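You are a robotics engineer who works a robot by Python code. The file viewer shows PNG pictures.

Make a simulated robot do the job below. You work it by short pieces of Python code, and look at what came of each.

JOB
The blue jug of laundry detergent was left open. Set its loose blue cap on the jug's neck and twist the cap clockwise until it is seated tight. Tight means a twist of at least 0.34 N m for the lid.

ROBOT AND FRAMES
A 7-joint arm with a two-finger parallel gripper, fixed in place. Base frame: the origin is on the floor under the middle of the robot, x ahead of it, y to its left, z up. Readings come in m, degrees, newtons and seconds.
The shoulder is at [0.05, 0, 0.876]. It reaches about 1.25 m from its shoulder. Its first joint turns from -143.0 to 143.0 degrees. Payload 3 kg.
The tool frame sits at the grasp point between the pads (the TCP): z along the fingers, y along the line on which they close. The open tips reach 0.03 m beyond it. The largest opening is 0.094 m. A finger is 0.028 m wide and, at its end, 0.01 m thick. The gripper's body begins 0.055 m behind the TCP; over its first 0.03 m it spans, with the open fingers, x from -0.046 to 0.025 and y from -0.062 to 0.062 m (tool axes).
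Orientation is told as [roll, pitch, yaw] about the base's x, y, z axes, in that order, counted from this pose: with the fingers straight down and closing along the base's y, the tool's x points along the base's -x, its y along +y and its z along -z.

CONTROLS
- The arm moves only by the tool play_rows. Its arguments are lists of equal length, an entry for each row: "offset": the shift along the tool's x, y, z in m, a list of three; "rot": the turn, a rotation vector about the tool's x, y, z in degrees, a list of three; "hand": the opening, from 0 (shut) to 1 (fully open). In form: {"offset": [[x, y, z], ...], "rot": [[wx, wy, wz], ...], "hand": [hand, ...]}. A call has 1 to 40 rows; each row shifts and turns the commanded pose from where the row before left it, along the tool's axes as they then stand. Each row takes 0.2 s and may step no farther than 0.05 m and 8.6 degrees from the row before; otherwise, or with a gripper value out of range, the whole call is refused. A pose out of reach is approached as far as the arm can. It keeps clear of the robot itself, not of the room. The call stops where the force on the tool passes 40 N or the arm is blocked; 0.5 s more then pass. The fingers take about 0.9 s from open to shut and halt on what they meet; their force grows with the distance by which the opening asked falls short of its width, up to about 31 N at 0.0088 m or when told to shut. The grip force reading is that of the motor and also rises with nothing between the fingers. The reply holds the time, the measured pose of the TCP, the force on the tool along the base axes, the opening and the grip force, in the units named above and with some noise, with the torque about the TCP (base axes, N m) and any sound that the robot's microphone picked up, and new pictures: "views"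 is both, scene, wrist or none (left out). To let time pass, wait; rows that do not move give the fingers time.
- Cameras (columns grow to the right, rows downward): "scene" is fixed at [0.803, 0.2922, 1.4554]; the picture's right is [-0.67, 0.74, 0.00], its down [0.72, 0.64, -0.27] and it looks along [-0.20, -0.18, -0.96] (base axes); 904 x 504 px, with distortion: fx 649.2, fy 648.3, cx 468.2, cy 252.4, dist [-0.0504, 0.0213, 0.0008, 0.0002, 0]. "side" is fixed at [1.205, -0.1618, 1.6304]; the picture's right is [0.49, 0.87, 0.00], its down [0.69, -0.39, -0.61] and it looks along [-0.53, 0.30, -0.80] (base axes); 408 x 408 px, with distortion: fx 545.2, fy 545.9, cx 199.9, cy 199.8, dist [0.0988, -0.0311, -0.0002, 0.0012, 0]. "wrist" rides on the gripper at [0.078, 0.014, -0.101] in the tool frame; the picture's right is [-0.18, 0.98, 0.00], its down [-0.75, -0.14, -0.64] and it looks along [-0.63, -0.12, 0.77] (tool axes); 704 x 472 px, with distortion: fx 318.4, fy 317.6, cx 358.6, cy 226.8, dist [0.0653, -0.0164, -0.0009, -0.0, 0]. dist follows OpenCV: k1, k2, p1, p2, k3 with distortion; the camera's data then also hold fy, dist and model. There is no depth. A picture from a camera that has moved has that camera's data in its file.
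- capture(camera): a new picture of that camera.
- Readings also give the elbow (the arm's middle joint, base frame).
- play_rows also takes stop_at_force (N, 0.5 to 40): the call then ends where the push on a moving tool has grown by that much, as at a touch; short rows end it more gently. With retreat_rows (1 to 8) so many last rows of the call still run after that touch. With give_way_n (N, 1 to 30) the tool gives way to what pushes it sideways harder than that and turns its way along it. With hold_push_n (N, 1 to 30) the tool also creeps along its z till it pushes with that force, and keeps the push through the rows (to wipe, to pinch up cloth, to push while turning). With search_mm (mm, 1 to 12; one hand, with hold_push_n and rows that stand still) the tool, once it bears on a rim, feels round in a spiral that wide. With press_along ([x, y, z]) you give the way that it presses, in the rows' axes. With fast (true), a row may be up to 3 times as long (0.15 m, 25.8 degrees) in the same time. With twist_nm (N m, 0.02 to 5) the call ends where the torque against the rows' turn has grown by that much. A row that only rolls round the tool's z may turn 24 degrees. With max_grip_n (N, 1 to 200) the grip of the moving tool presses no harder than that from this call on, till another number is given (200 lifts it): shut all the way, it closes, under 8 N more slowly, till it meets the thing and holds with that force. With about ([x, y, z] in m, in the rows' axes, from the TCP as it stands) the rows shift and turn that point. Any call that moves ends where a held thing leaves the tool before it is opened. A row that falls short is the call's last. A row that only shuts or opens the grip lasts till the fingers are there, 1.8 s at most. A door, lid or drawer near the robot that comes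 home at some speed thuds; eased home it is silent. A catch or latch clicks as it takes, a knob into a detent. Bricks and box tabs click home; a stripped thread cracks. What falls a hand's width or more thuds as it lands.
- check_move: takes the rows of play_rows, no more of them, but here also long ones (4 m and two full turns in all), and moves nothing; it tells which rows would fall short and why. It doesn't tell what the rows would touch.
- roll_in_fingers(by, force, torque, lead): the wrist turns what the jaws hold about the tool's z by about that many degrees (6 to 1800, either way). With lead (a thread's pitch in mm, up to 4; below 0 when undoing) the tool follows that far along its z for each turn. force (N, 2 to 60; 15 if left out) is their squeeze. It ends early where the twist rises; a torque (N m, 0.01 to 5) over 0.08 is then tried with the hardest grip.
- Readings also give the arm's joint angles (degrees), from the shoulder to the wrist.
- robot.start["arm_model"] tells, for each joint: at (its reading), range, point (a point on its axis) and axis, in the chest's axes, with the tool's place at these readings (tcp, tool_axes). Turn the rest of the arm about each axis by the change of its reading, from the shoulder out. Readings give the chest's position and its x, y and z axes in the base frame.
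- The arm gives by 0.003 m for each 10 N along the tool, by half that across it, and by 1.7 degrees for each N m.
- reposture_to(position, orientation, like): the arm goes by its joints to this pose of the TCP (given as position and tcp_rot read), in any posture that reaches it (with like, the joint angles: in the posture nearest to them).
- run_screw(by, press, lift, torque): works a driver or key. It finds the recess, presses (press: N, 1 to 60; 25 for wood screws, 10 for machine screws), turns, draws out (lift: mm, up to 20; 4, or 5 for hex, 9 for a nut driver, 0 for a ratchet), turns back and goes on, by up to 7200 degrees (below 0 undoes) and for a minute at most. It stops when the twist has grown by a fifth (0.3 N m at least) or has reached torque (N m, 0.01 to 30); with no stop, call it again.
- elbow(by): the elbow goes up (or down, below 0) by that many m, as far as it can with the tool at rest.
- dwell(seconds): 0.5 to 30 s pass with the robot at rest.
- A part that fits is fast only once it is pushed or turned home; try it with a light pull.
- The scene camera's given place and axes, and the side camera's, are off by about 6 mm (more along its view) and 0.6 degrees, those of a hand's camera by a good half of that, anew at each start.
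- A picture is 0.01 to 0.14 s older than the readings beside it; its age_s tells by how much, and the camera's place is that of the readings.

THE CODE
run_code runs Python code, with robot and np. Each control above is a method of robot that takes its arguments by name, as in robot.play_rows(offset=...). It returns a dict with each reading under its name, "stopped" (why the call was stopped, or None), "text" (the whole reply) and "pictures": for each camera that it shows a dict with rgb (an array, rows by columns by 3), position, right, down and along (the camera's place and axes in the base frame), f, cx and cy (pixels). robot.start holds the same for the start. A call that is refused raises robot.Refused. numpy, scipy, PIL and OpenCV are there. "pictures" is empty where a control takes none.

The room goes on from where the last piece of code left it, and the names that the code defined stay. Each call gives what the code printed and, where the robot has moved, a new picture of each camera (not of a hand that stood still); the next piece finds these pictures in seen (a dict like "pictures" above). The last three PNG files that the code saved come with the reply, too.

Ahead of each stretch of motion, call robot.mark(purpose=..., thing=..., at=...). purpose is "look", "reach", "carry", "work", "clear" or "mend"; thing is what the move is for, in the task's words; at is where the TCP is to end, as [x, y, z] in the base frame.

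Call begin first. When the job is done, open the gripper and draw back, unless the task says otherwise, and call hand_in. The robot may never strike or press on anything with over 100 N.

Request:
begin()

```text
The code runs in /workdir/runs/start0.
time_s: 0.0
position: [0.6186, -0.0087, 0.9683]
tcp_rot: [0.0, 0.0, 0.0]
force: [0.0, 1.0, 0.1]
wrist_torque: [0.01, 0.02, 0.01]
width: 0.0938
grasp_force: 0.1
joint angles: [1.4, 9.0, -0.6, 24.6, 1.2, 18.2, -1.6]
elbow: [0.421, -0.0036, 1.3957]
chest position: [-0.0003, 0.0005, 0.9613]
chest axes: [[1.0, 0.0004, -0.0001], [-0.0004, 1.0, 0.0], [0.0001, 0.0, 1.0]]
at 0 s; pictures: scene, wrist, side
```

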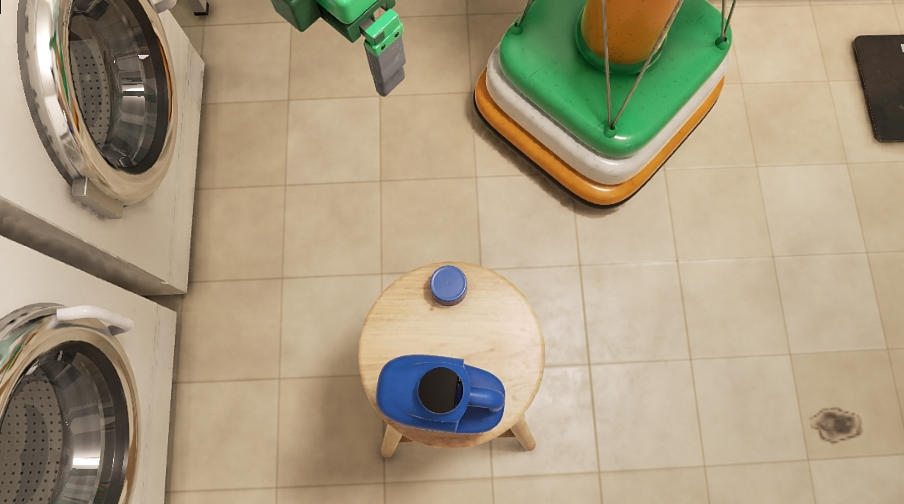

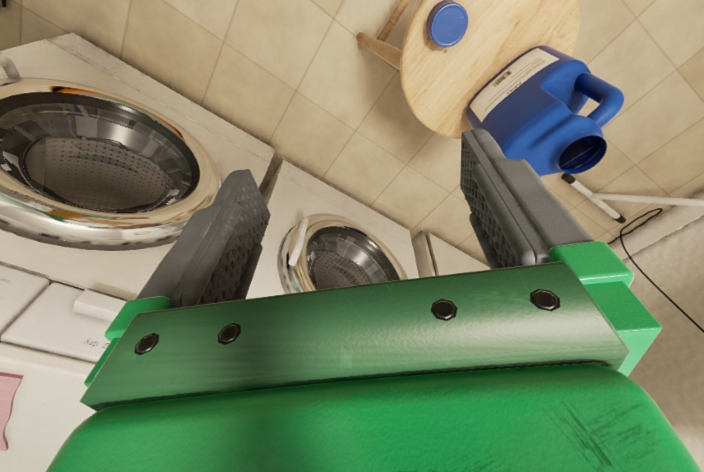

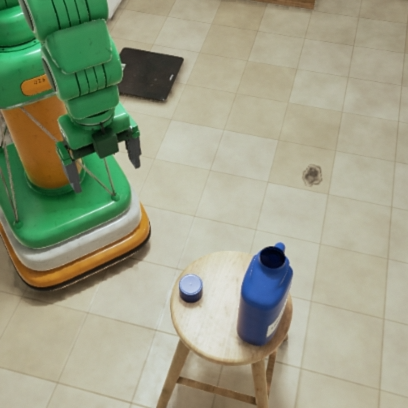

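```python
import cv2
from PIL import Image
S=robot.start
print(S.keys())
print(S['arm_model'])
for k,p in S['pictures'].items():
    print(k,{a:b for a,b in p.items() if a!='rgb'})
def crop(p,box,s,name):
    im=Image.fromarray(p['rgb']).crop(box)
    im=im.resize((im.width*s,im.height*s),Image.BICUBIC); im.save(name)
P=S['pictures']
crop(P['scene'],(350,245,560,465),5,'a.png')
crop(P['side'],(160,225,310,375),7,'b.png')
crop(P['wrist'],(400,0,640,200),5,'c.png')
```

```text
dict_keys(['stopped', 'text', 'time_s', 'position', 'tcp_rot', 'force', 'wrist_torque', 'width', 'grasp_force', 'joint angles', 'elbow', 'chest position', 'chest axes', 'pictures', 'arm_model'])
{'at': [1.41, 8.96, -0.56, 24.61, 1.23, 18.23, -1.63], 'range': [[-141.0, 141.0], [-24.0, 37.0], [-36.0, 36.0], [-17.0, 37.0], [-164.0, 164.0], [-39.0, 39.0], [-172.0, 172.0]], 'point': [[0.0499, 0.0, -0.0848], [0.0878, -0.001, 0.1589], [0.1618, -0.002, 0.3049], [0.4226, -0.0038, 0.4332], [0.4894, -0.0057, 0.3859], [0.6199, -0.0093, 0.2025], [0.6199, -0.0093, 0.1425]], 'axis': [[0.0001, 0.0, -1.0], [0.0736, 2.9991, 0.0001], [1.7834, -0.0438, -0.9041], [0.0626, 3.9989, -0.0701], [0.8157, -0.0229, -0.5781], [0.0843, 2.9988, 0.0002], [-0.0002, 0.0001, -1.0]], 'slides': [False, False, False, False, False, False, False], 'tcp': [0.6199, -0.0093, 0.0075], 'tool_axes': [[-1.0, -0.0004, 0.0002], [-0.0004, 1.0, 0.0001], [-0.0002, 0.0001, -1.0]]}
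scene {'position': array([0.803 , 0.2922, 1.4554]), 'right': array([-0.6683,  0.7439,  0.    ]), 'down': array([ 0.717 ,  0.6442, -0.2663]), 'along': array([-0.1981, -0.178 , -0.9639]), 'f': 649.2, 'cx': 468.2, 'cy': 252.4, 'fy': 648.3, 'dist': array([-0.0504,  0.0213,  0.0008,  0.0002,  0.    ]), 'model': 'radial', 'age_s': 0.026}
wrist {'position': array([0.5427, 0.0068, 1.0698]), 'right': array([ 1.827e-01,  9.832e-01, -2.000e-04]), 'down': array([ 0.7537, -0.14  ,  0.6422]), 'along': array([ 0.6313, -0.1176, -0.7666]), 'f': 318.4, 'cx': 358.6, 'cy': 226.8, 'fy': 317.6, 'dist': array([ 0.0653, -0.0164, -0.0009, -0.    ,  0.    ]), 'model': 'radial', 'age_s': 0.05}
side {'position': array([ 1.205 , -0.1618,  1.6304]), 'right': array([0.4938, 0.8696, 0.    ]), 'down': array([ 0.692 , -0.3929, -0.6057]), 'along': array([-0.5267,  0.299 , -0.7957]), 'f': 545.2, 'cx': 199.9, 'cy': 199.8, 'fy': 545.9, 'dist': array([ 0.0988, -0.0311, -0.0002,  0.0012,  0.    ]), 'model': 'radial', 'age_s': 0.048}
at 0 s; pictures: a.png, b.png, c.png
```

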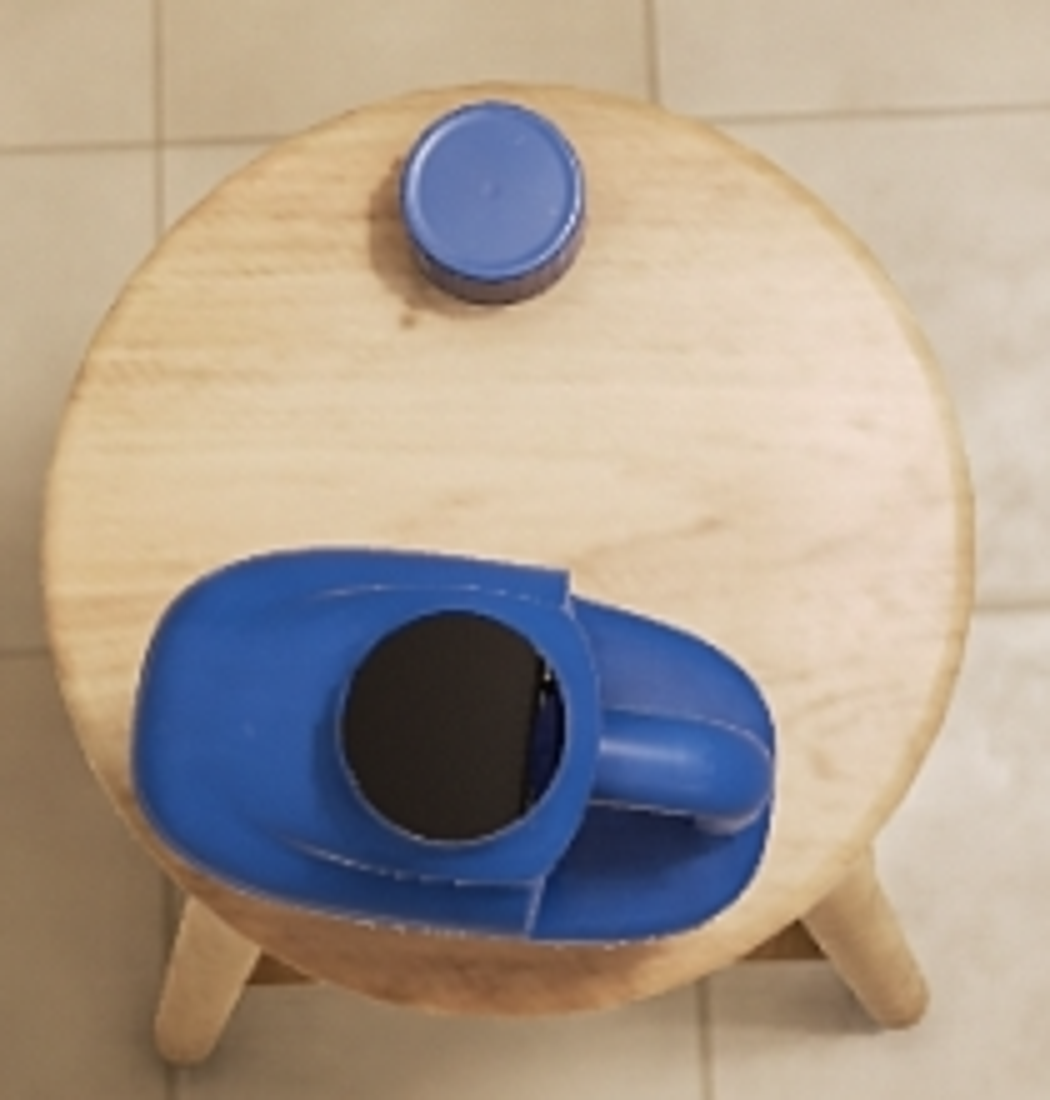

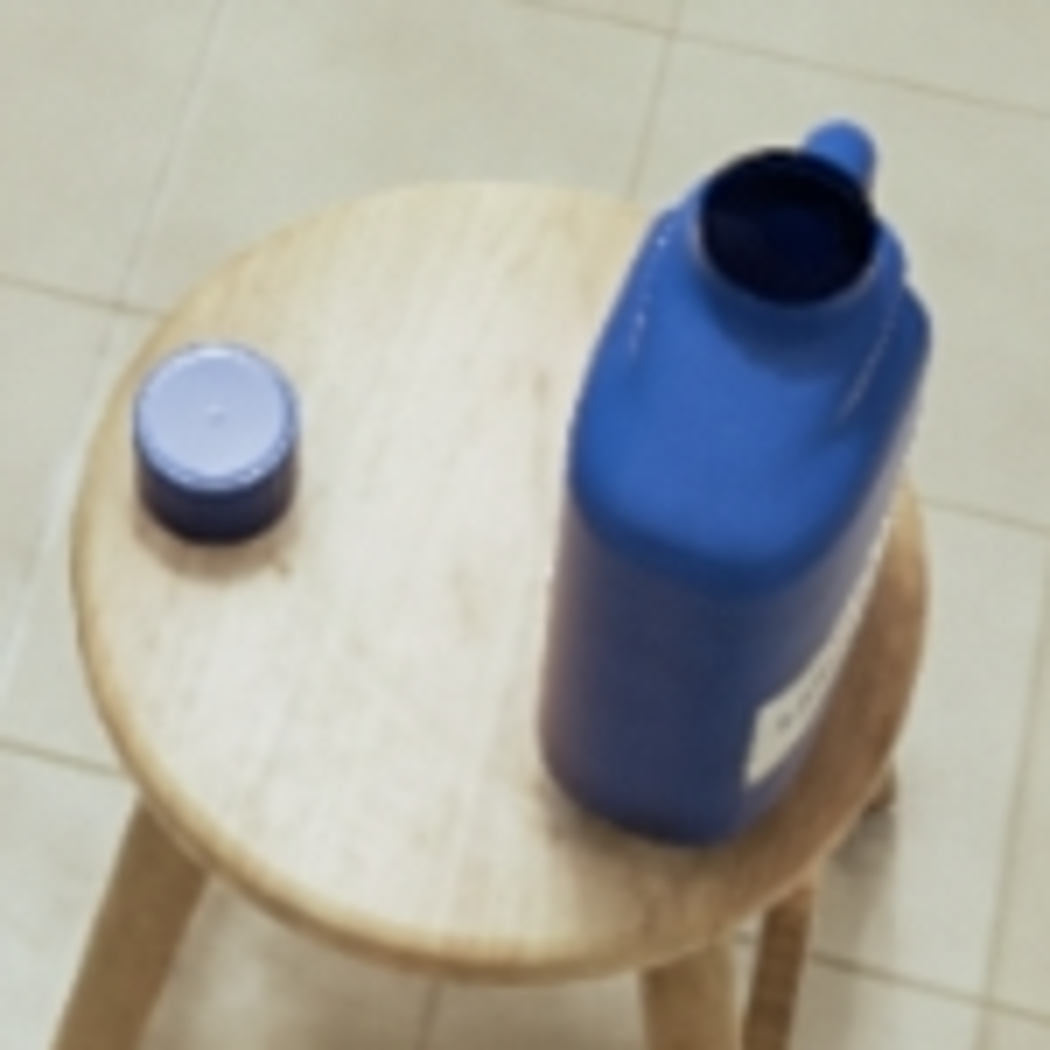

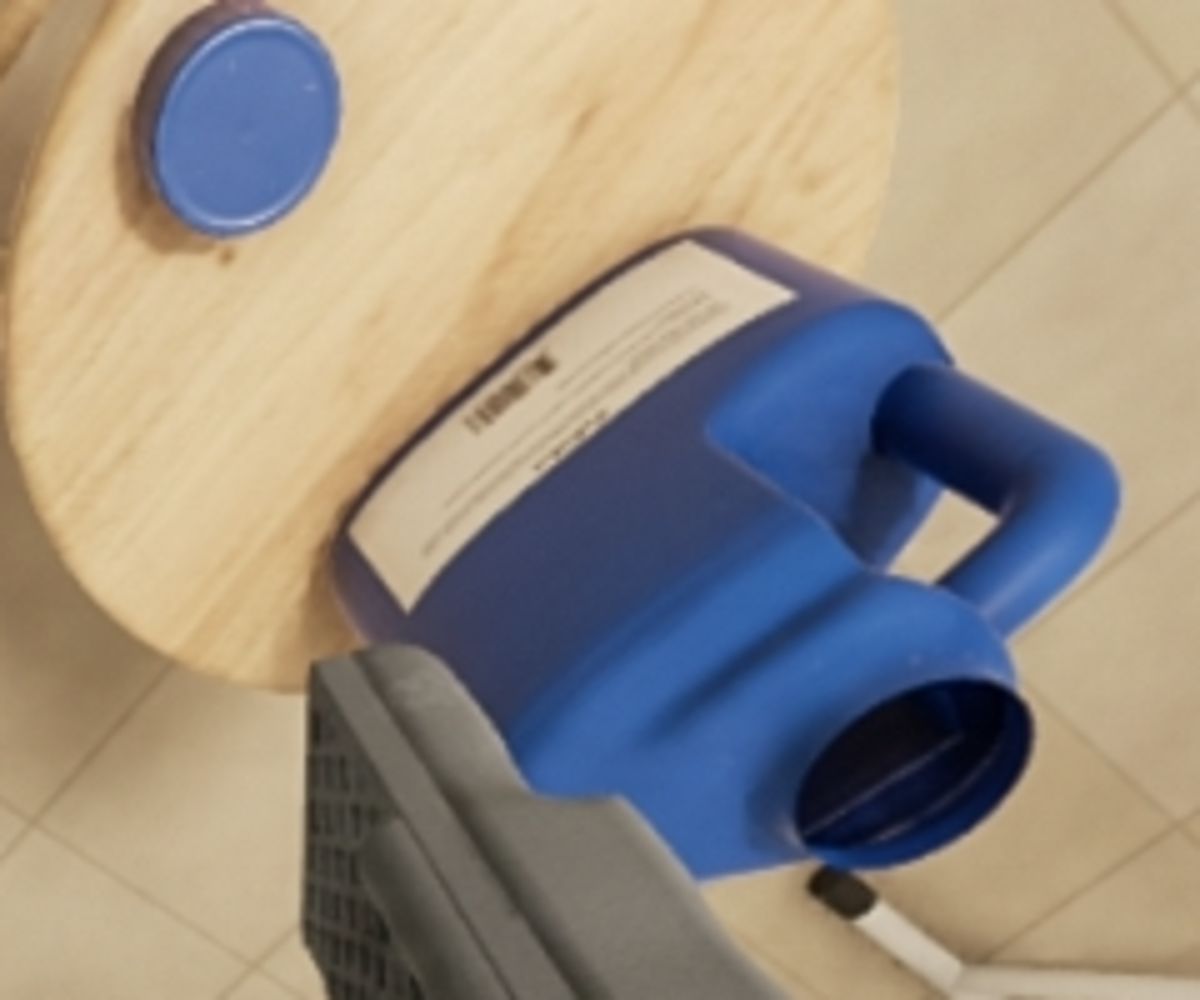

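```python
def K(p): return np.array([[p['f'],0,p['cx']],[0,p['fy'],p['cy']],[0,0,1.]])
def Rc(p): return np.array([p['right'],p['down'],p['along']])
def ray(p,uv):
    n=cv2.undistortPoints(np.array([[uv]],float),K(p),np.array(p['dist']))[0,0]
    d=Rc(p).T@np.array([n[0],n[1],1.]); return np.array(p['position']),d/np.linalg.norm(d)
def proj(p,X):
    X=np.atleast_2d(X).astype(float); Xc=(X-p['position'])@Rc(p).T
    return cv2.projectPoints(Xc,np.zeros(3),np.zeros(3),K(p),np.array(p['dist']))[0][:,0]
def tri(rs):
    A=np.zeros((3,3));b=np.zeros(3)
    for o,d in rs:
        M=np.eye(3)-np.outer(d,d);A+=M;b+=M@o
    X=np.linalg.solve(A,b)
    return X,[np.linalg.norm(np.cross(X-o,d)) for o,d in rs]
def onz(p,uv,z):
    o,d=ray(p,uv); return o+d*(z-o[2])/d[2]
def un(box,s,xy): return (box[0]+(xy[0]+.5)/s-.5, box[1]+(xy[1]+.5)/s-.5)
A=lambda x,y: un((350,245),5,(x,y)); B=lambda x,y: un((160,225),7,(x,y)); C=lambda x,y: un((400,0),5,(x,y))
np.set_printoptions(precision=4,suppress=True)
for nm,a,b,c in [('cap',(491,189),(216,414),(246,124)),('neck',(453,727),(789,227),(914,773)),('knot',(408,321),(282,568),(227,257))]:
    rs=[ray(P['scene'],A(*a)),ray(P['side'],B(*b)),ray(P['wrist'],C(*c))]
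    print(nm,tri(rs),tri(rs[:2]),tri([rs[0],rs[2]]),tri(rs[1:]),sep='\n  ')
```

```text
cap
  (array([0.6546, 0.1249, 0.4876]), [np.float64(0.006357787343728507), np.float64(0.0015630121191872375), np.float64(0.005003426883152403)])
  (array([0.661 , 0.1234, 0.5009]), [np.float64(0.0016559495716888804), np.float64(0.0016559495716891137)])
  (array([0.6553, 0.1246, 0.4813]), [np.float64(0.005467622113477716), np.float64(0.005467622113477558)])
  (array([0.6508, 0.1274, 0.4829]), [np.float64(0.00041059074309816797), np.float64(0.00041059074309815545)])
neck
  (array([0.7856, 0.2412, 0.7016]), [np.float64(0.0058252122786345215), np.float64(0.0012255265488137343), np.float64(0.004888935368161923)])
  (array([0.7898, 0.238 , 0.7116]), [np.float64(0.001277652170986774), np.float64(0.0012776521709868527)])
  (array([0.7867, 0.2416, 0.6993]), [np.float64(0.005265735827682699), np.float64(0.0052657358276827024)])
  (array([0.7828, 0.2439, 0.6991]), [np.float64(0.0011397832798423731), np.float64(0.0011397832798421832)])
knot
  (array([0.6982, 0.1267, 0.4489]), [np.float64(0.005715965009001252), np.float64(0.0016796426274336132), np.float64(0.004402016601876099)])
  (array([0.703 , 0.1252, 0.4603]), [np.float64(0.0020675358521897234), np.float64(0.0020675358521897997)])
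  (array([0.6994, 0.1269, 0.4426]), [np.float64(0.004801012167107516), np.float64(0.004801012167107252)])
  (array([0.695 , 0.1285, 0.4457]), [np.float64(0.0009694811244847836), np.float64(0.0009694811244847641)])
at 0 s; pictures: none, as the robot has not moved
```

```python
from scipy.spatial.transform import Rotation as Rot, Slerp
R0=np.diag([-1.,1,-1])
def Rtool(rpy): return Rot.from_euler('xyz',rpy,degrees=True).as_matrix()@R0
def rows_from(p0,Ra,poses):
    off=[];rot=[];p=np.array(p0,float);R=Ra
    for q,Rq in poses:
        off.append((R.T@(np.array(q)-p)).tolist()); rot.append(Rot.from_matrix(R.T@Rq).as_rotvec(degrees=True).tolist())
        p=np.array(q,float);R=Rq
    return off,rot
def ease(n,a=0.25):
    t=(np.arange(n)+.5)/n; v=np.minimum(1,np.minimum(t,1-t)/a); v=np.sin(v*np.pi/2)**1.5
    return np.cumsum(v)/v.sum()
def line(p0,rpy0,p1,rpy1,n):
    p0,p1,rpy0,rpy1=[np.array(x,float) for x in (p0,p1,rpy0,rpy1)]
    return [(p0+(p1-p0)*s,Rtool(rpy0+(rpy1-rpy0)*s)) for s in ease(n)]
p0=np.array(S['position']); 
way=[((0.655,0.125,0.58),Rtool([0,0,90])),((0.655,0.125,0.488),Rtool([0,0,90])),((0.67,0.14,0.79),Rtool([0,0,140])),((0.786,0.241,0.79),Rtool([0,0,178])),((0.786,0.241,0.73),Rtool([0,0,178])),((0.786,0.241,0.73),Rtool([0,0,60])),((0.786,0.241,0.73),Rtool([0,0,-60])),((0.786,0.241,0.725),Rtool([0,0,-148]))]
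o,r=rows_from(p0,Rtool(S['tcp_rot']),way)
c=robot.check_move(offset=o,rot=r,hand=[1]*len(o)); print(c['text'])
# stool
pts=[onz(P['scene'],A(*x),0.449) for x in [(43,550),(974,540),(510,83),(510,1018)]]
print(np.array(pts))
for x in [(133,740),(340,548),(570,572),(775,750),(530,940)]: print(onz(P['scene'],A(*x),0.62))
print('handle',tri([ray(P['scene'],A(735,775)),ray(P['side'],B(842,150)),ray(P['wrist'],C(1065,490))]))
```

```text
every row is in reach
[[0.8317 0.0895 0.449 ]
 [0.6371 0.3014 0.449 ]
 [0.6248 0.0964 0.449 ]
 [0.8381 0.2905 0.449 ]]
[0.8458 0.1744 0.62  ]
[0.7754 0.1802 0.62  ]
[0.7405 0.2282 0.62  ]
[0.7392 0.2966 0.62  ]
[0.8149 0.2818 0.62  ]
handle (array([0.7463, 0.2949, 0.6443]), [np.float64(0.006078135765410717), np.float64(0.00239158160139714), np.float64(0.004062690344816375)])
at 0 s; pictures: scene, wrist, side
```

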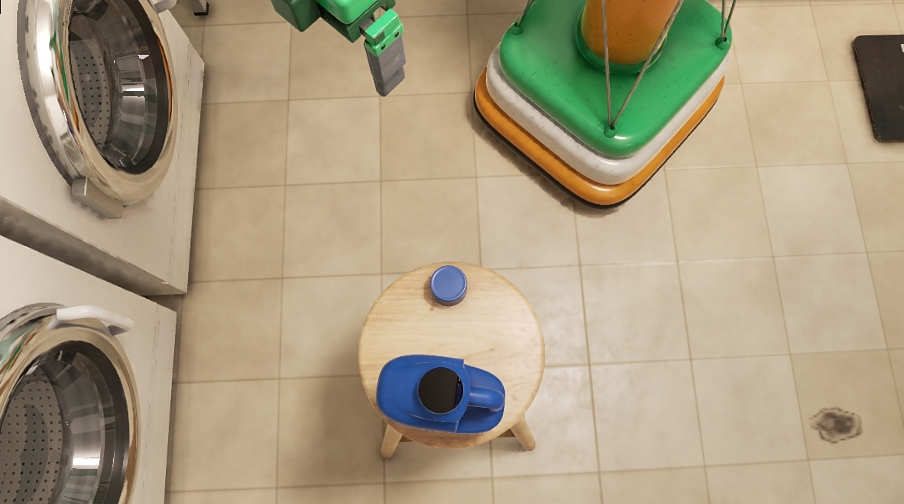

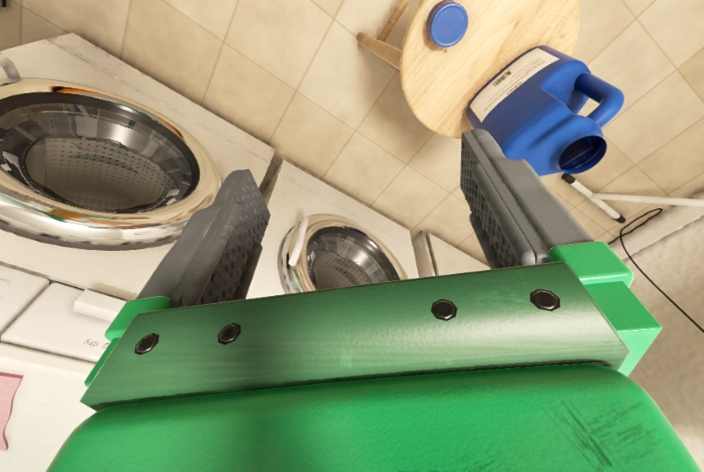

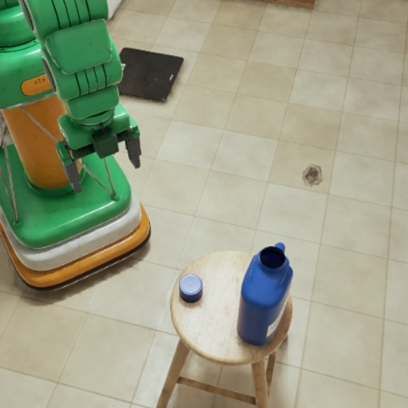

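```python
def cap_avg(cam,n=4):
    ps=[]
    for i in range(n):
        r=robot.capture(camera=cam); ps.append(r['pictures'][cam])
    q=dict(ps[-1]); q['rgb']=np.mean([p['rgb'].astype(float) for p in ps],0).round().astype(np.uint8)
    for k in ('position','right','down','along'): q[k]=np.mean([p[k] for p in ps],0)
    return q
def snap(): return {c:cap_avg(c) for c in ('scene','side','wrist')}
V0=snap()
hover=(0.654,0.125,0.575)
robot.mark(purpose='reach',thing='blue cap',at=list(hover))
o,r=rows_from(p0,Rtool([0,0,0]),line(p0,[0,0,0],hover,[0,0,90],16))
r1=robot.play_rows(offset=o,rot=r,hand=[1]*len(o)); print(r1['text'])
V1=snap()
```

```text
time_s: 3.6
position: [0.6553, 0.124, 0.5728]
tcp_rot: [0.0, -0.1, 89.6]
force: [-0.1, 0.4, -0.4]
wrist_torque: [-0.03, 0.01, 0.05]
width: 0.0938
grasp_force: 0.0
joint angles: [-23.3, 23.6, 12.1, 21.7, -20.5, 7.4, -70.3]
elbow: [0.5705, 0.094, 1.0671]
joints allow a turn about the tool's z of: [260.0, -100.0]
chest position: [-0.0003, 0.0005, 0.9613]
chest axes: [[1.0, 0.0004, -0.0001], [-0.0004, 1.0, 0.0], [0.0001, 0.0, 1.0]]
at 4 s; pictures: scene, wrist, side
```

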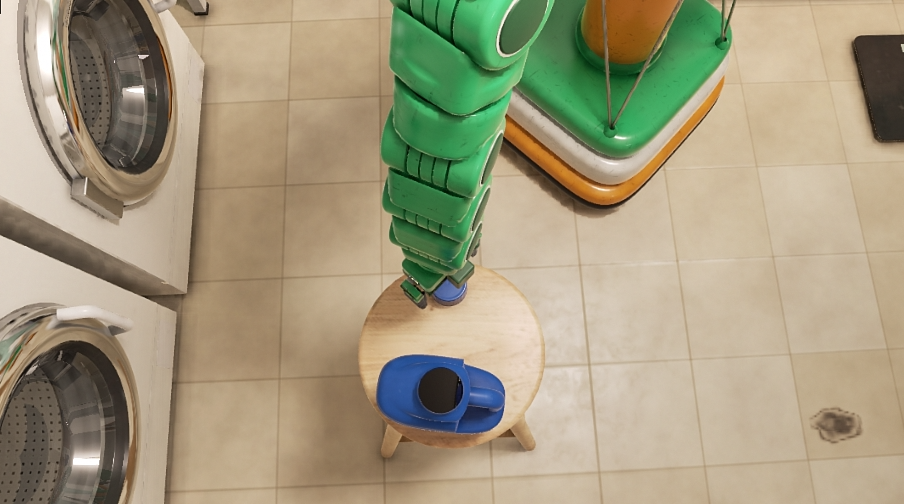

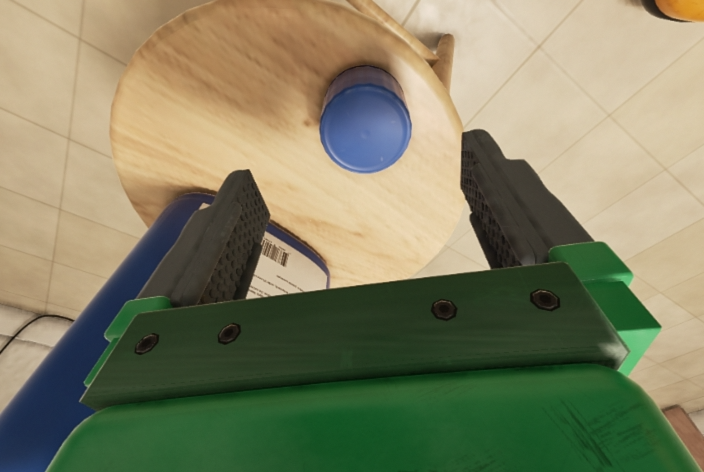

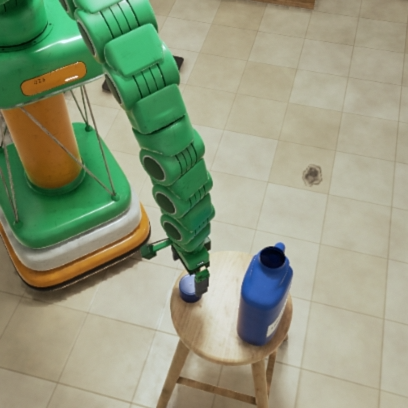

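```python
r=robot.capture(camera='wrist'); print(r.keys()); print(r['text'])
print({a:b for a,b in V1['wrist'].items() if a!='rgb'})
print({a:b for a,b in r1['pictures'].get('wrist',{}).items() if a!='rgb'})
print({a:b for a,b in V0['wrist'].items() if a!='rgb'})
crop(V1['wrist'],(290,50,440,190),7,'a.png')
crop(V1['wrist'],(90,0,500,300),3,'b.png')
crop(V1['side'],(130,200,240,320),8,'c.png')
```

```text
dict_keys(['stopped', 'text', 'taken', 'pictures'])
taken
{'position': array([0.6397, 0.0466, 0.6745]), 'right': array([-0.982 ,  0.189 , -0.0003]), 'down': array([0.1445, 0.7513, 0.6439]), 'along': array([ 0.122 ,  0.6323, -0.7651]), 'f': 318.4, 'cx': 358.6, 'cy': 226.8, 'fy': 317.6, 'dist': array([ 0.0653, -0.0164, -0.0009, -0.    ,  0.    ]), 'model': 'radial', 'age_s': 0.032}
{}
{'position': array([0.5427, 0.0068, 1.0698]), 'right': array([ 0.1827,  0.9832, -0.0002]), 'down': array([ 0.7537, -0.14  ,  0.6422]), 'along': array([ 0.6313, -0.1176, -0.7666]), 'f': 318.4, 'cx': 358.6, 'cy': 226.8, 'fy': 317.6, 'dist': array([ 0.0653, -0.0164, -0.0009, -0.    ,  0.    ]), 'model': 'radial', 'age_s': 0.05}
at 4 s; pictures: a.png, b.png, c.png
```

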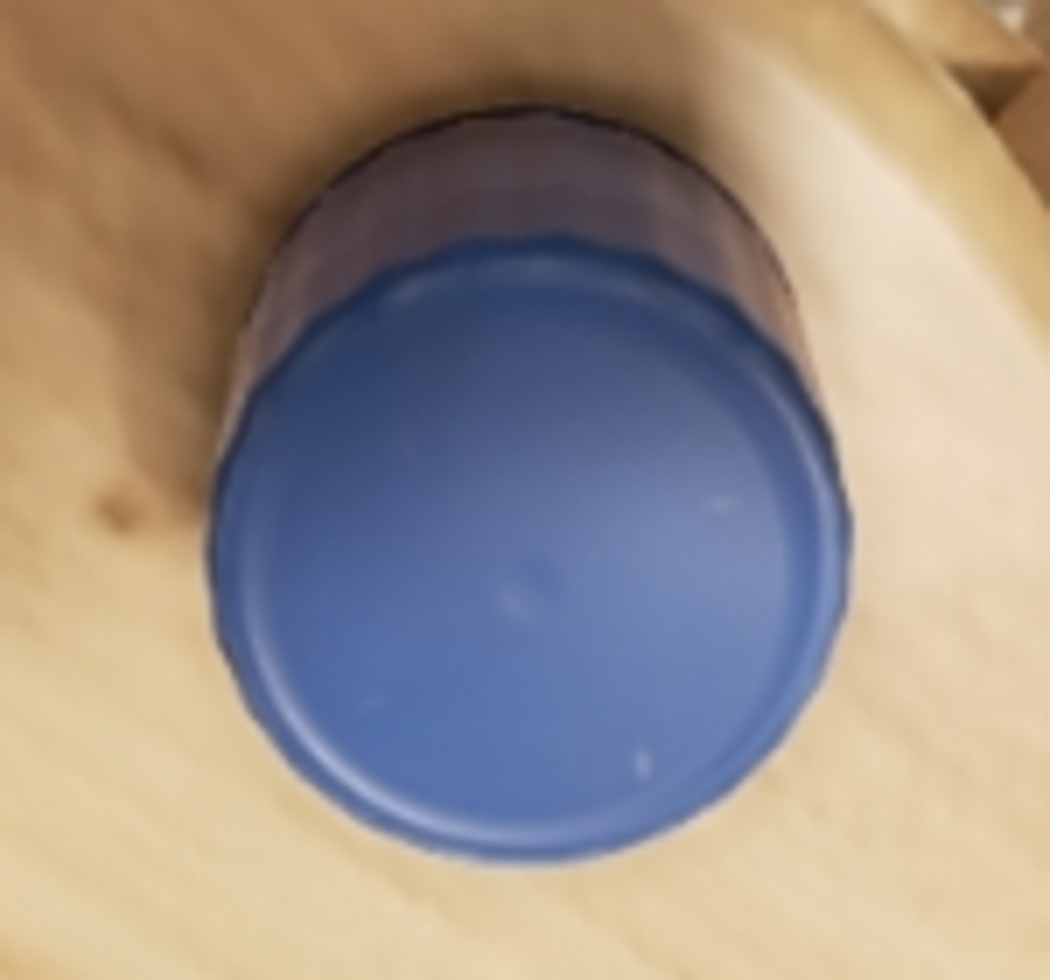

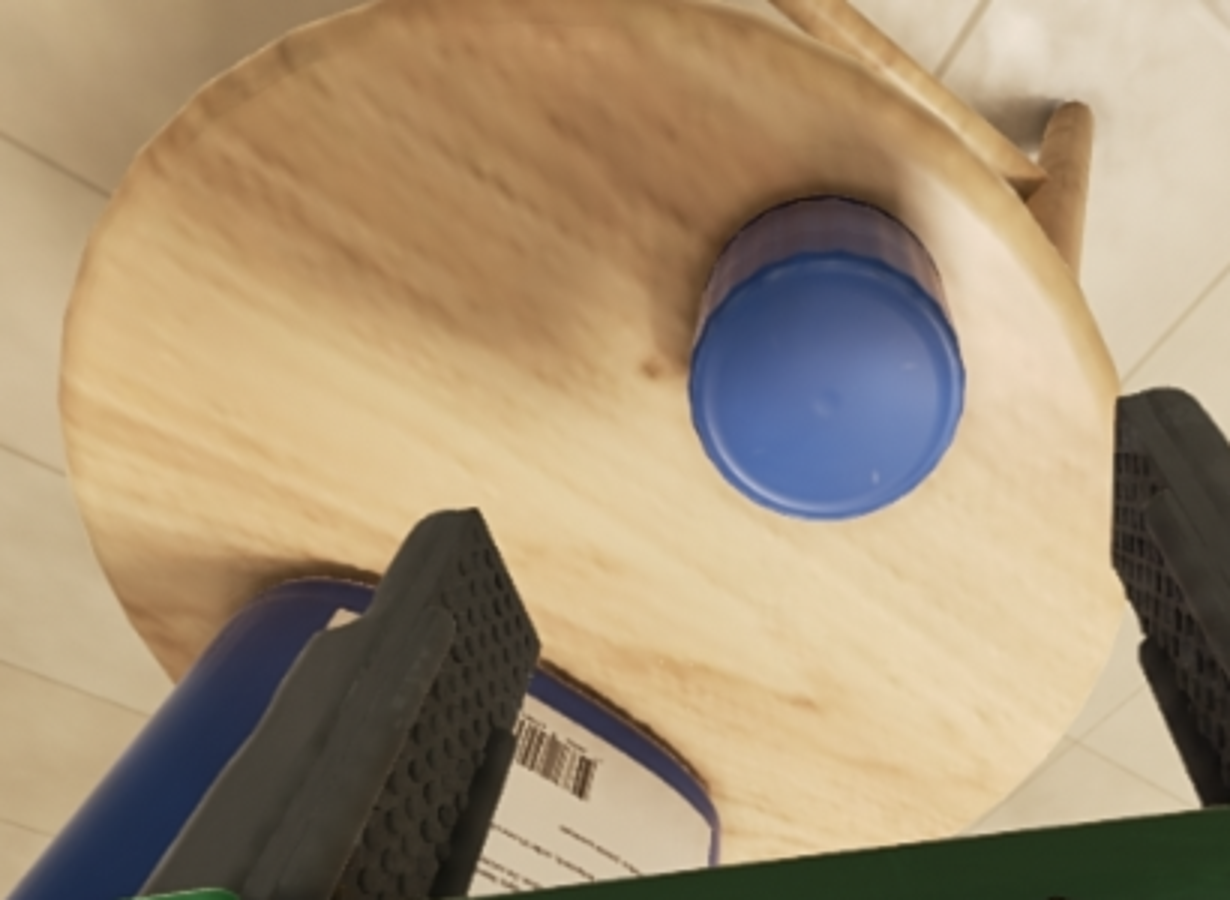

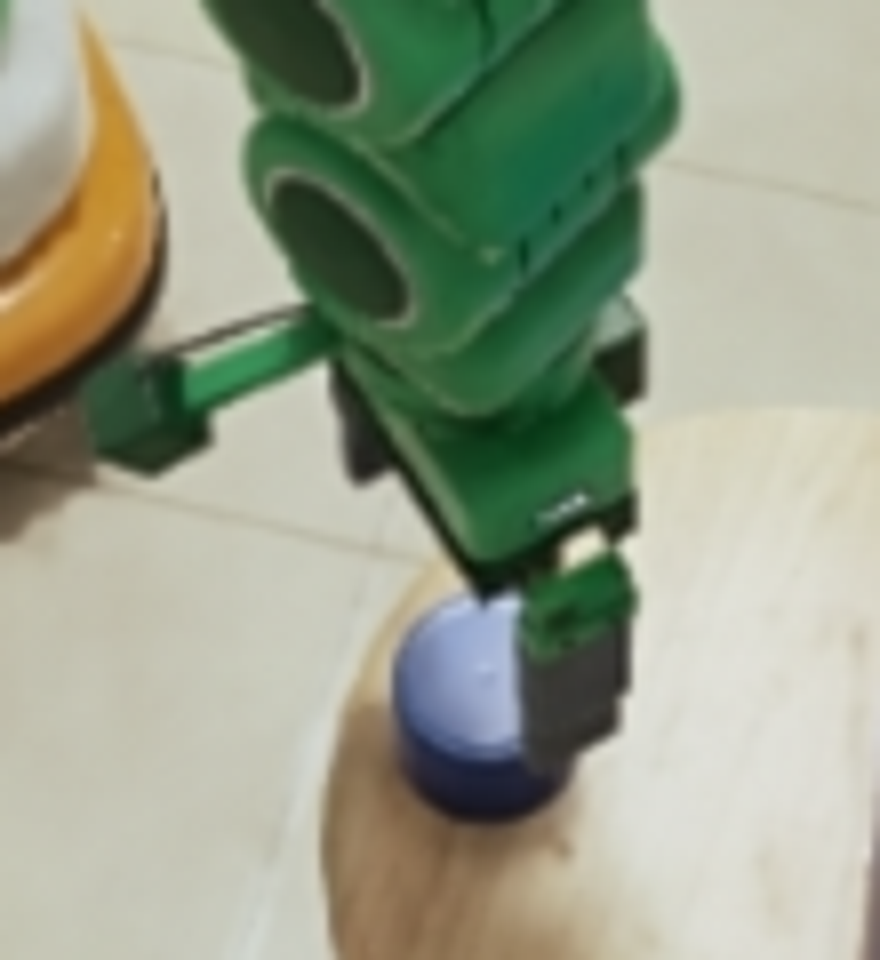

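```python
W0=V0['wrist'];W1=V1['wrist']
D=lambda x,y: un((290,50),7,(x,y))
for nm,c,d in [('cap',(246,124),(527,588)),('knot',(227,257),(119,512)),('s1',(309,88),(643,764)),('s2',(232,67),(718,504))]:
    print(nm,tri([ray(W0,C(*c)),ray(W1,D(*d))]))
# camera in tool frame
for w,rr in((W0,S),(W1,r1)):
    Rt=Rtool(rr['tcp_rot']); print(Rt.T@(w['position']-rr['position']), (Rc(w)@Rt).ravel())
crop(W1,(130,155,290,325),6,'a.png')
crop(W0,(440,115,600,285),6,'b.png')
crop(W0,(130,155,290,325),6,'c.png')
WT=dict(W0); WT['position']=np.array([0.078,0.014,-0.101]); M=Rc(W0)@R0; WT['right'],WT['down'],WT['along']=M
for y in(-0.0469,0.0469):
    for x in (0.014,-0.014): print(x,y,proj(WT,[x,y,0.03]))
```

```text
cap (array([0.6506, 0.127 , 0.4893]), [np.float64(0.0010291589852019336), np.float64(0.0010291589852018234)])
knot (array([0.6933, 0.1282, 0.4524]), [np.float64(0.0001785048594596407), np.float64(0.00017850485945936954)])
s1 (array([0.6438, 0.1441, 0.493 ]), [np.float64(0.00017904172728862636), np.float64(0.0001790417272886498)])
s2 (array([0.6342, 0.1219, 0.4925]), [np.float64(0.0003242287639119867), np.float64(0.0003242287639117807)])
[ 0.0759  0.0155 -0.1015] [-0.1827  0.9832  0.0002 -0.7537 -0.14   -0.6422 -0.6313 -0.1176  0.7666]
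[ 0.0773  0.0151 -0.1018] [-0.1821  0.9833  0.0006 -0.7534 -0.1393 -0.6426 -0.6318 -0.1176  0.7662]
0.014 -0.0469 [[254.0393 167.4933]]
-0.014 -0.0469 [[275.5038 214.7218]]
0.014 0.0469 [[462.3154 131.6693]]
-0.014 0.0469 [[460.6406 186.6302]]
at 4 s; pictures: a.png, b.png, c.png
```

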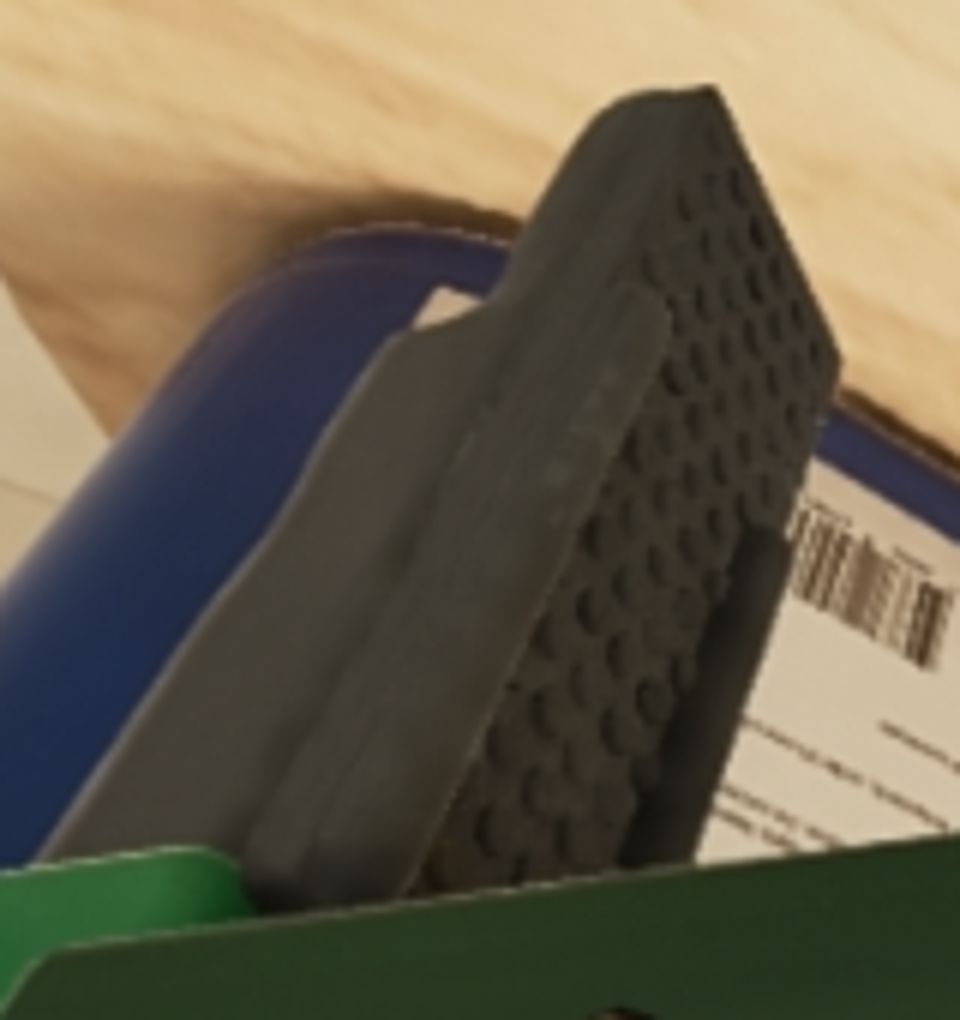

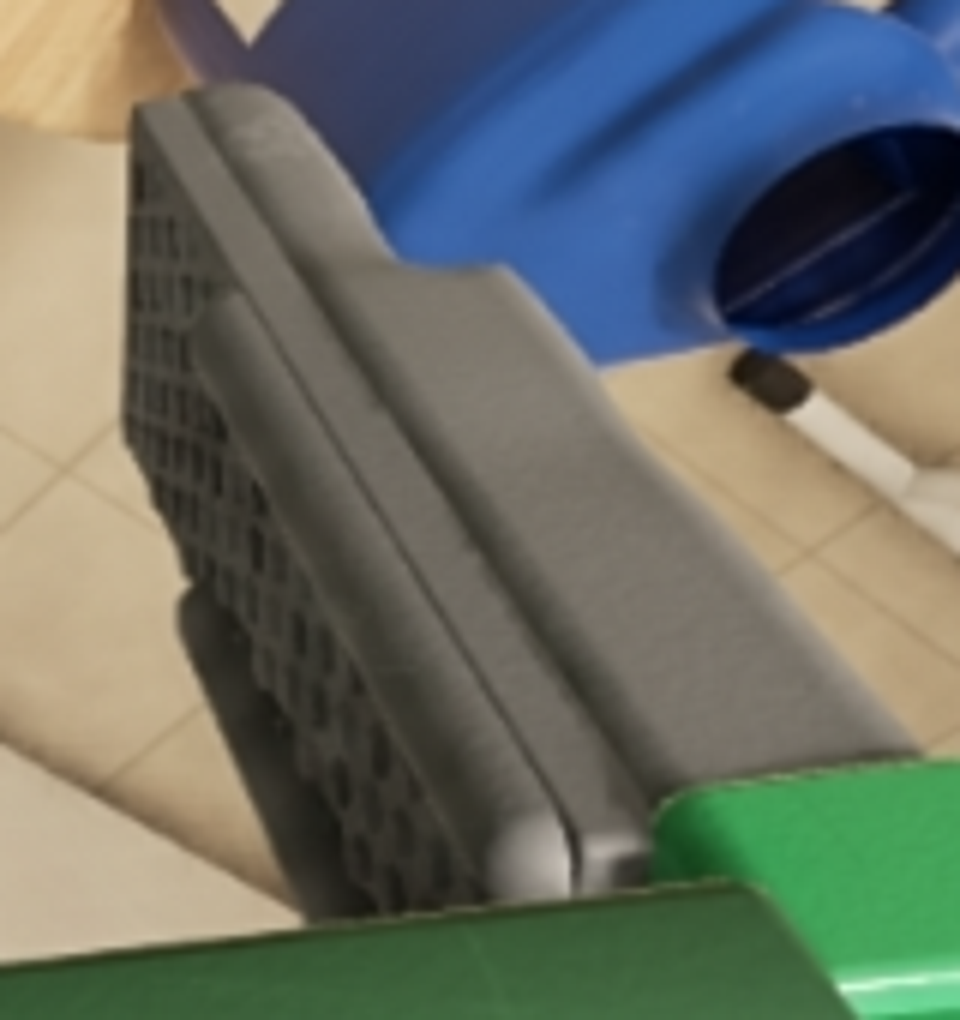

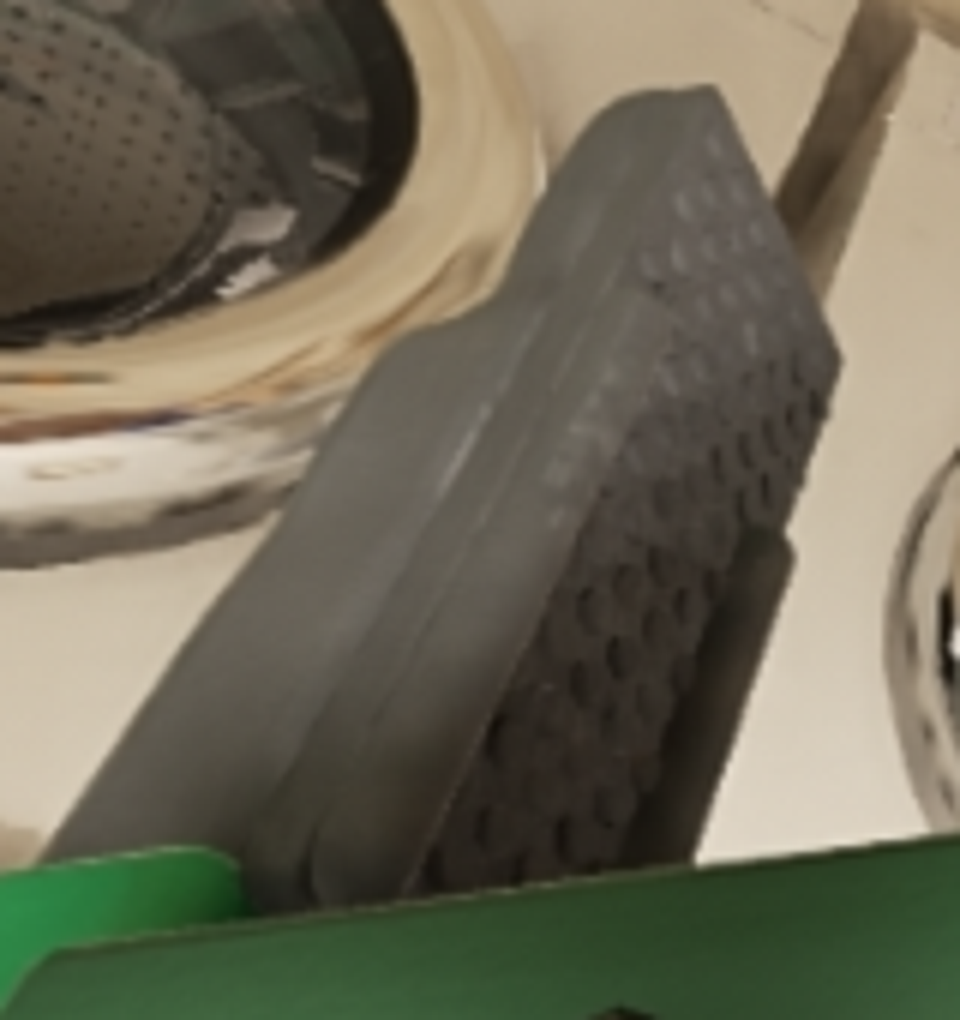

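```python
def rect(p,z,x0,x1,y0,y1,res):
    xs=np.arange(x0,x1,res);ys=np.arange(y1,y0,-res)
    X,Y=np.meshgrid(xs,ys);Q=np.c_[X.ravel(),Y.ravel(),np.full(X.size,z)]
    uv=fproj(p,Q).astype(np.float32)
    return cv2.remap(p['rgb'],uv[:,0].reshape(X.shape),uv[:,1].reshape(X.shape),cv2.INTER_CUBIC)
def fproj(p,X):
    Xc=(np.atleast_2d(X)-p['position'])@Rc(p).T
    x=Xc[:,0]/Xc[:,2];y=Xc[:,1]/Xc[:,2];r2=x*x+y*y;k1,k2,p1,p2,_=p['dist']
    g=1+k1*r2+k2*r2*r2
    u=(x*g+2*p1*x*y+p2*(r2+2*x*x))*p['f']+p['cx'];v=(y*g+p1*(r2+2*y*y)+2*p2*x*y)*p['fy']+p['cy']
    bad=(Xc[:,2]<=0)|(r2>2.5);u[bad]=-99;v[bad]=-99
    return np.c_[u,v]
ims=[rect(p,0,-0.6,1.6,-0.6,1.6,0.004) for p in (V0['scene'],V0['side'],W0,W1)]
Image.fromarray(np.vstack([np.hstack(ims[:2]),np.hstack(ims[2:])])).save('a.png')
ims=[rect(p,0.452,0.56,0.9,0.03,0.37,0.0006) for p in (V0['scene'],V0['side'],W0,W1)]
Image.fromarray(np.vstack([np.hstack(ims[:2]),np.hstack(ims[2:])])).save('b.png')
```

```text
at 4 s; pictures: a.png, b.png
```

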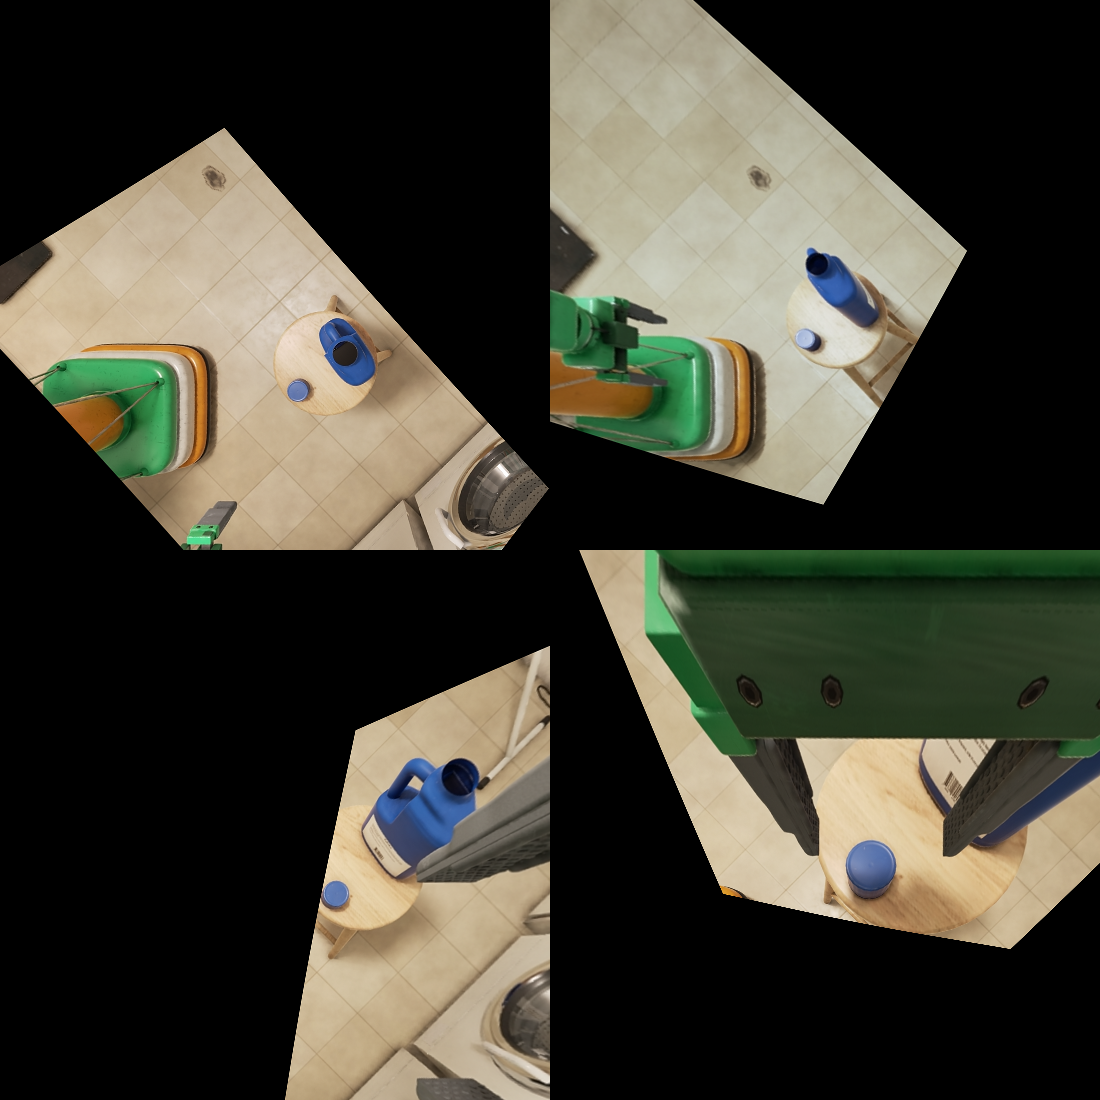

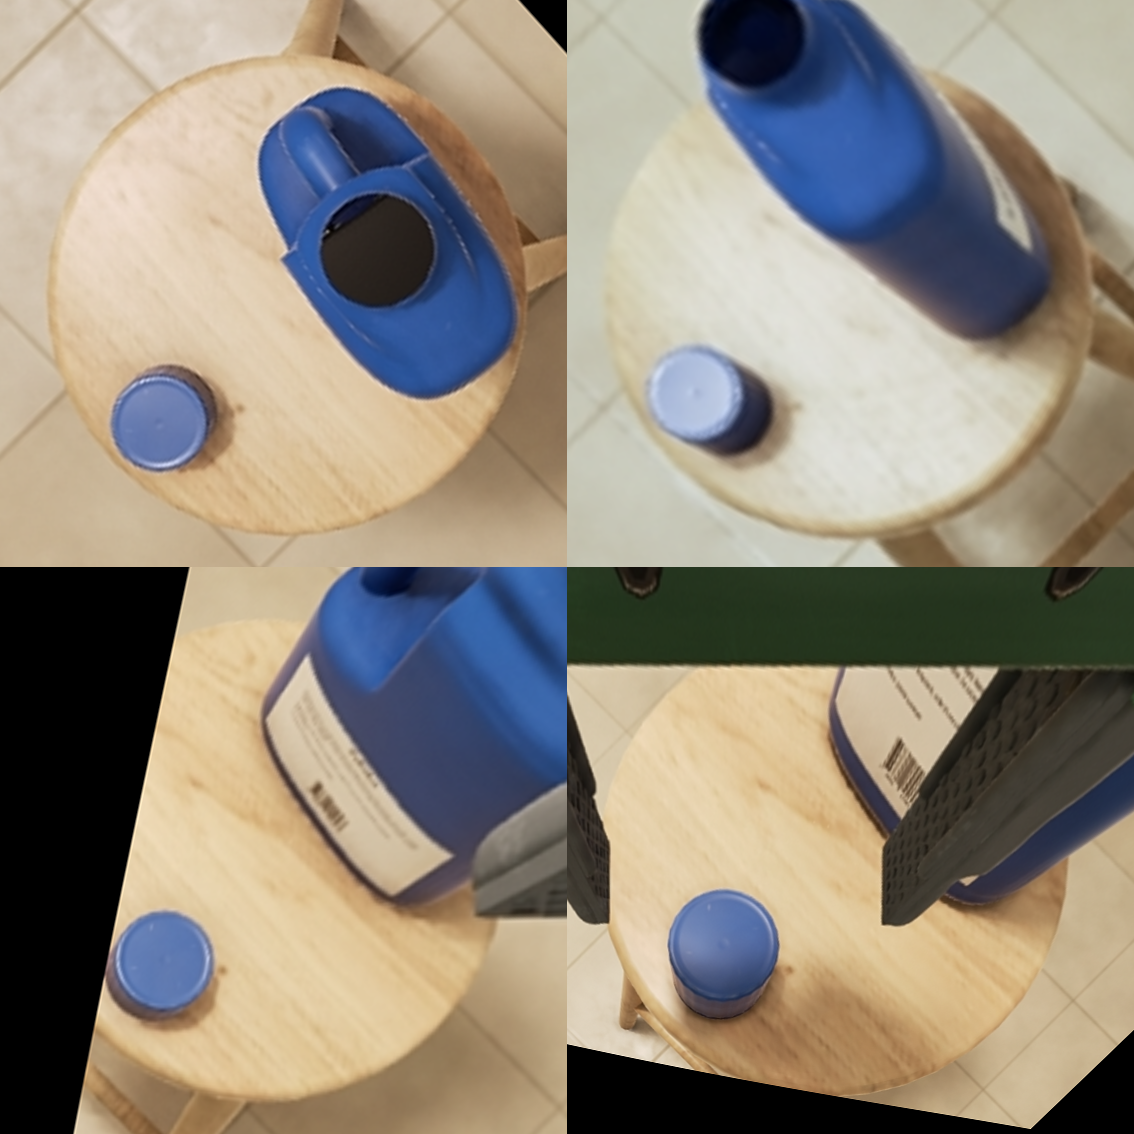

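```python
from scipy.optimize import least_squares
from scipy.ndimage import map_coordinates, gaussian_filter1d
g=[onz(V0['scene'],uv,0) for uv in [(381,181),(286,184),(283,279),(581,264),(789,353),(279,378)]]
print(np.array(g))
e=g[4]-g[5]; th=np.arctan2(e[1],e[0]); sp=np.linalg.norm(e)/5; print(np.degrees(th),sp,np.linalg.norm(g[5]-g[1])/2)
grid=np.array([g[2][0],g[2][1],th,sp,sp])
def gaxes(G): return np.array([np.cos(G[2]),np.sin(G[2]),0]),np.array([-np.sin(G[2]),np.cos(G[2]),0])
def samp(img,uv): return map_coordinates(img,[uv[:,1],uv[:,0]],order=1,cval=0)
def floorpts(p,G,rng=0.03):
    a,b=gaxes(G);o=np.array([G[0],G[1],0]);rgb=p['rgb'].astype(float);gray=rgb.mean(2);H,Wd=gray.shape;out=[]
    ds=np.arange(-rng-0.012,rng+0.0121,0.0005);ts=np.linspace(-0.035,0.035,25)
    for ax,(n,t,sn,st) in enumerate([(a,b,G[3],G[4]),(b,a,G[4],G[3])]):
        for i in range(-9,12):
            for j in np.arange(-9,12,0.5)+0.25:
                c=o+n*i*sn+t*j*st
                u=fproj(p,c)[0]
                if not(5<u[0]<Wd-5 and 5<u[1]<H-5):continue
                s=np.linalg.norm(fproj(p,c+n*0.001)[0]-u)
                if s<0.14: continue
                Q=(c+ds[:,None,None]*n+ts[None,:,None]*t).reshape(-1,3);uv=fproj(p,Q)
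                I=samp(gray,uv).reshape(len(ds),len(ts))
                if I.min()<70 or I.std()/I.mean()>0.07: continue
                col=rgb[int(u[1]),int(u[0])]
                if not(0.95<col[0]/col[1]<1.25 and 1.02<col[1]/col[2]<1.5):continue
                pr=I.mean(1);d=gaussian_filter1d(pr,4)-gaussian_filter1d(pr,14)
                k=np.argmin(d[24:-24])+24
                if k in(24,len(d)-25) or d[k]>-2.0: continue
                h1=I[:,:12].mean(1);h2=I[:,13:].mean(1)
                ks=[np.argmin((gaussian_filter1d(h,4)-gaussian_filter1d(h,14))[24:-24])+24 for h in(h1,h2)]
                if abs(ks[0]-ks[1])>4: continue
                dk=0.5*(d[k-1]-d[k+1])/(d[k-1]-2*d[k]+d[k+1])
                out.append((ax,i,*fproj(p,c+n*(ds[k]+dk*0.0005))[0],s*1000,ds[k]))
    return np.array(out)
views={'scene':V0['scene'],'side':V0['side'],'w0':W0,'w1':W1}
FP={k:floorpts(p,grid) for k,p in views.items()}
ims=[]
for k,p in views.items():
    print(k,len(FP[k]))
    im=np.zeros((504,904,3),np.uint8);im[:p['rgb'].shape[0],:p['rgb'].shape[1]]=p['rgb']
    for f in FP[k]: cv2.circle(im,(int(round(f[2])),int(round(f[3]))),3,(255,0,0) if f[0] else (0,0,255),1)
    ims.append(im)
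Image.fromarray(np.vstack([np.hstack(ims[:2]),np.hstack(ims[2:])])).save('a.png')
```

```text
[[ 0.5113 -0.2516  0.    ]
 [ 0.6697 -0.4173  0.    ]
 [ 0.8371 -0.2521  0.    ]
 [ 0.3499  0.2366  0.    ]
 [ 0.1954  0.7191  0.    ]
 [ 0.9999 -0.0955  0.    ]]
134.6426469755641 0.22897493845741096 0.2305296538780291
scene 85
side 104
w0 33
w1 33
at 4 s; pictures: a.png
```

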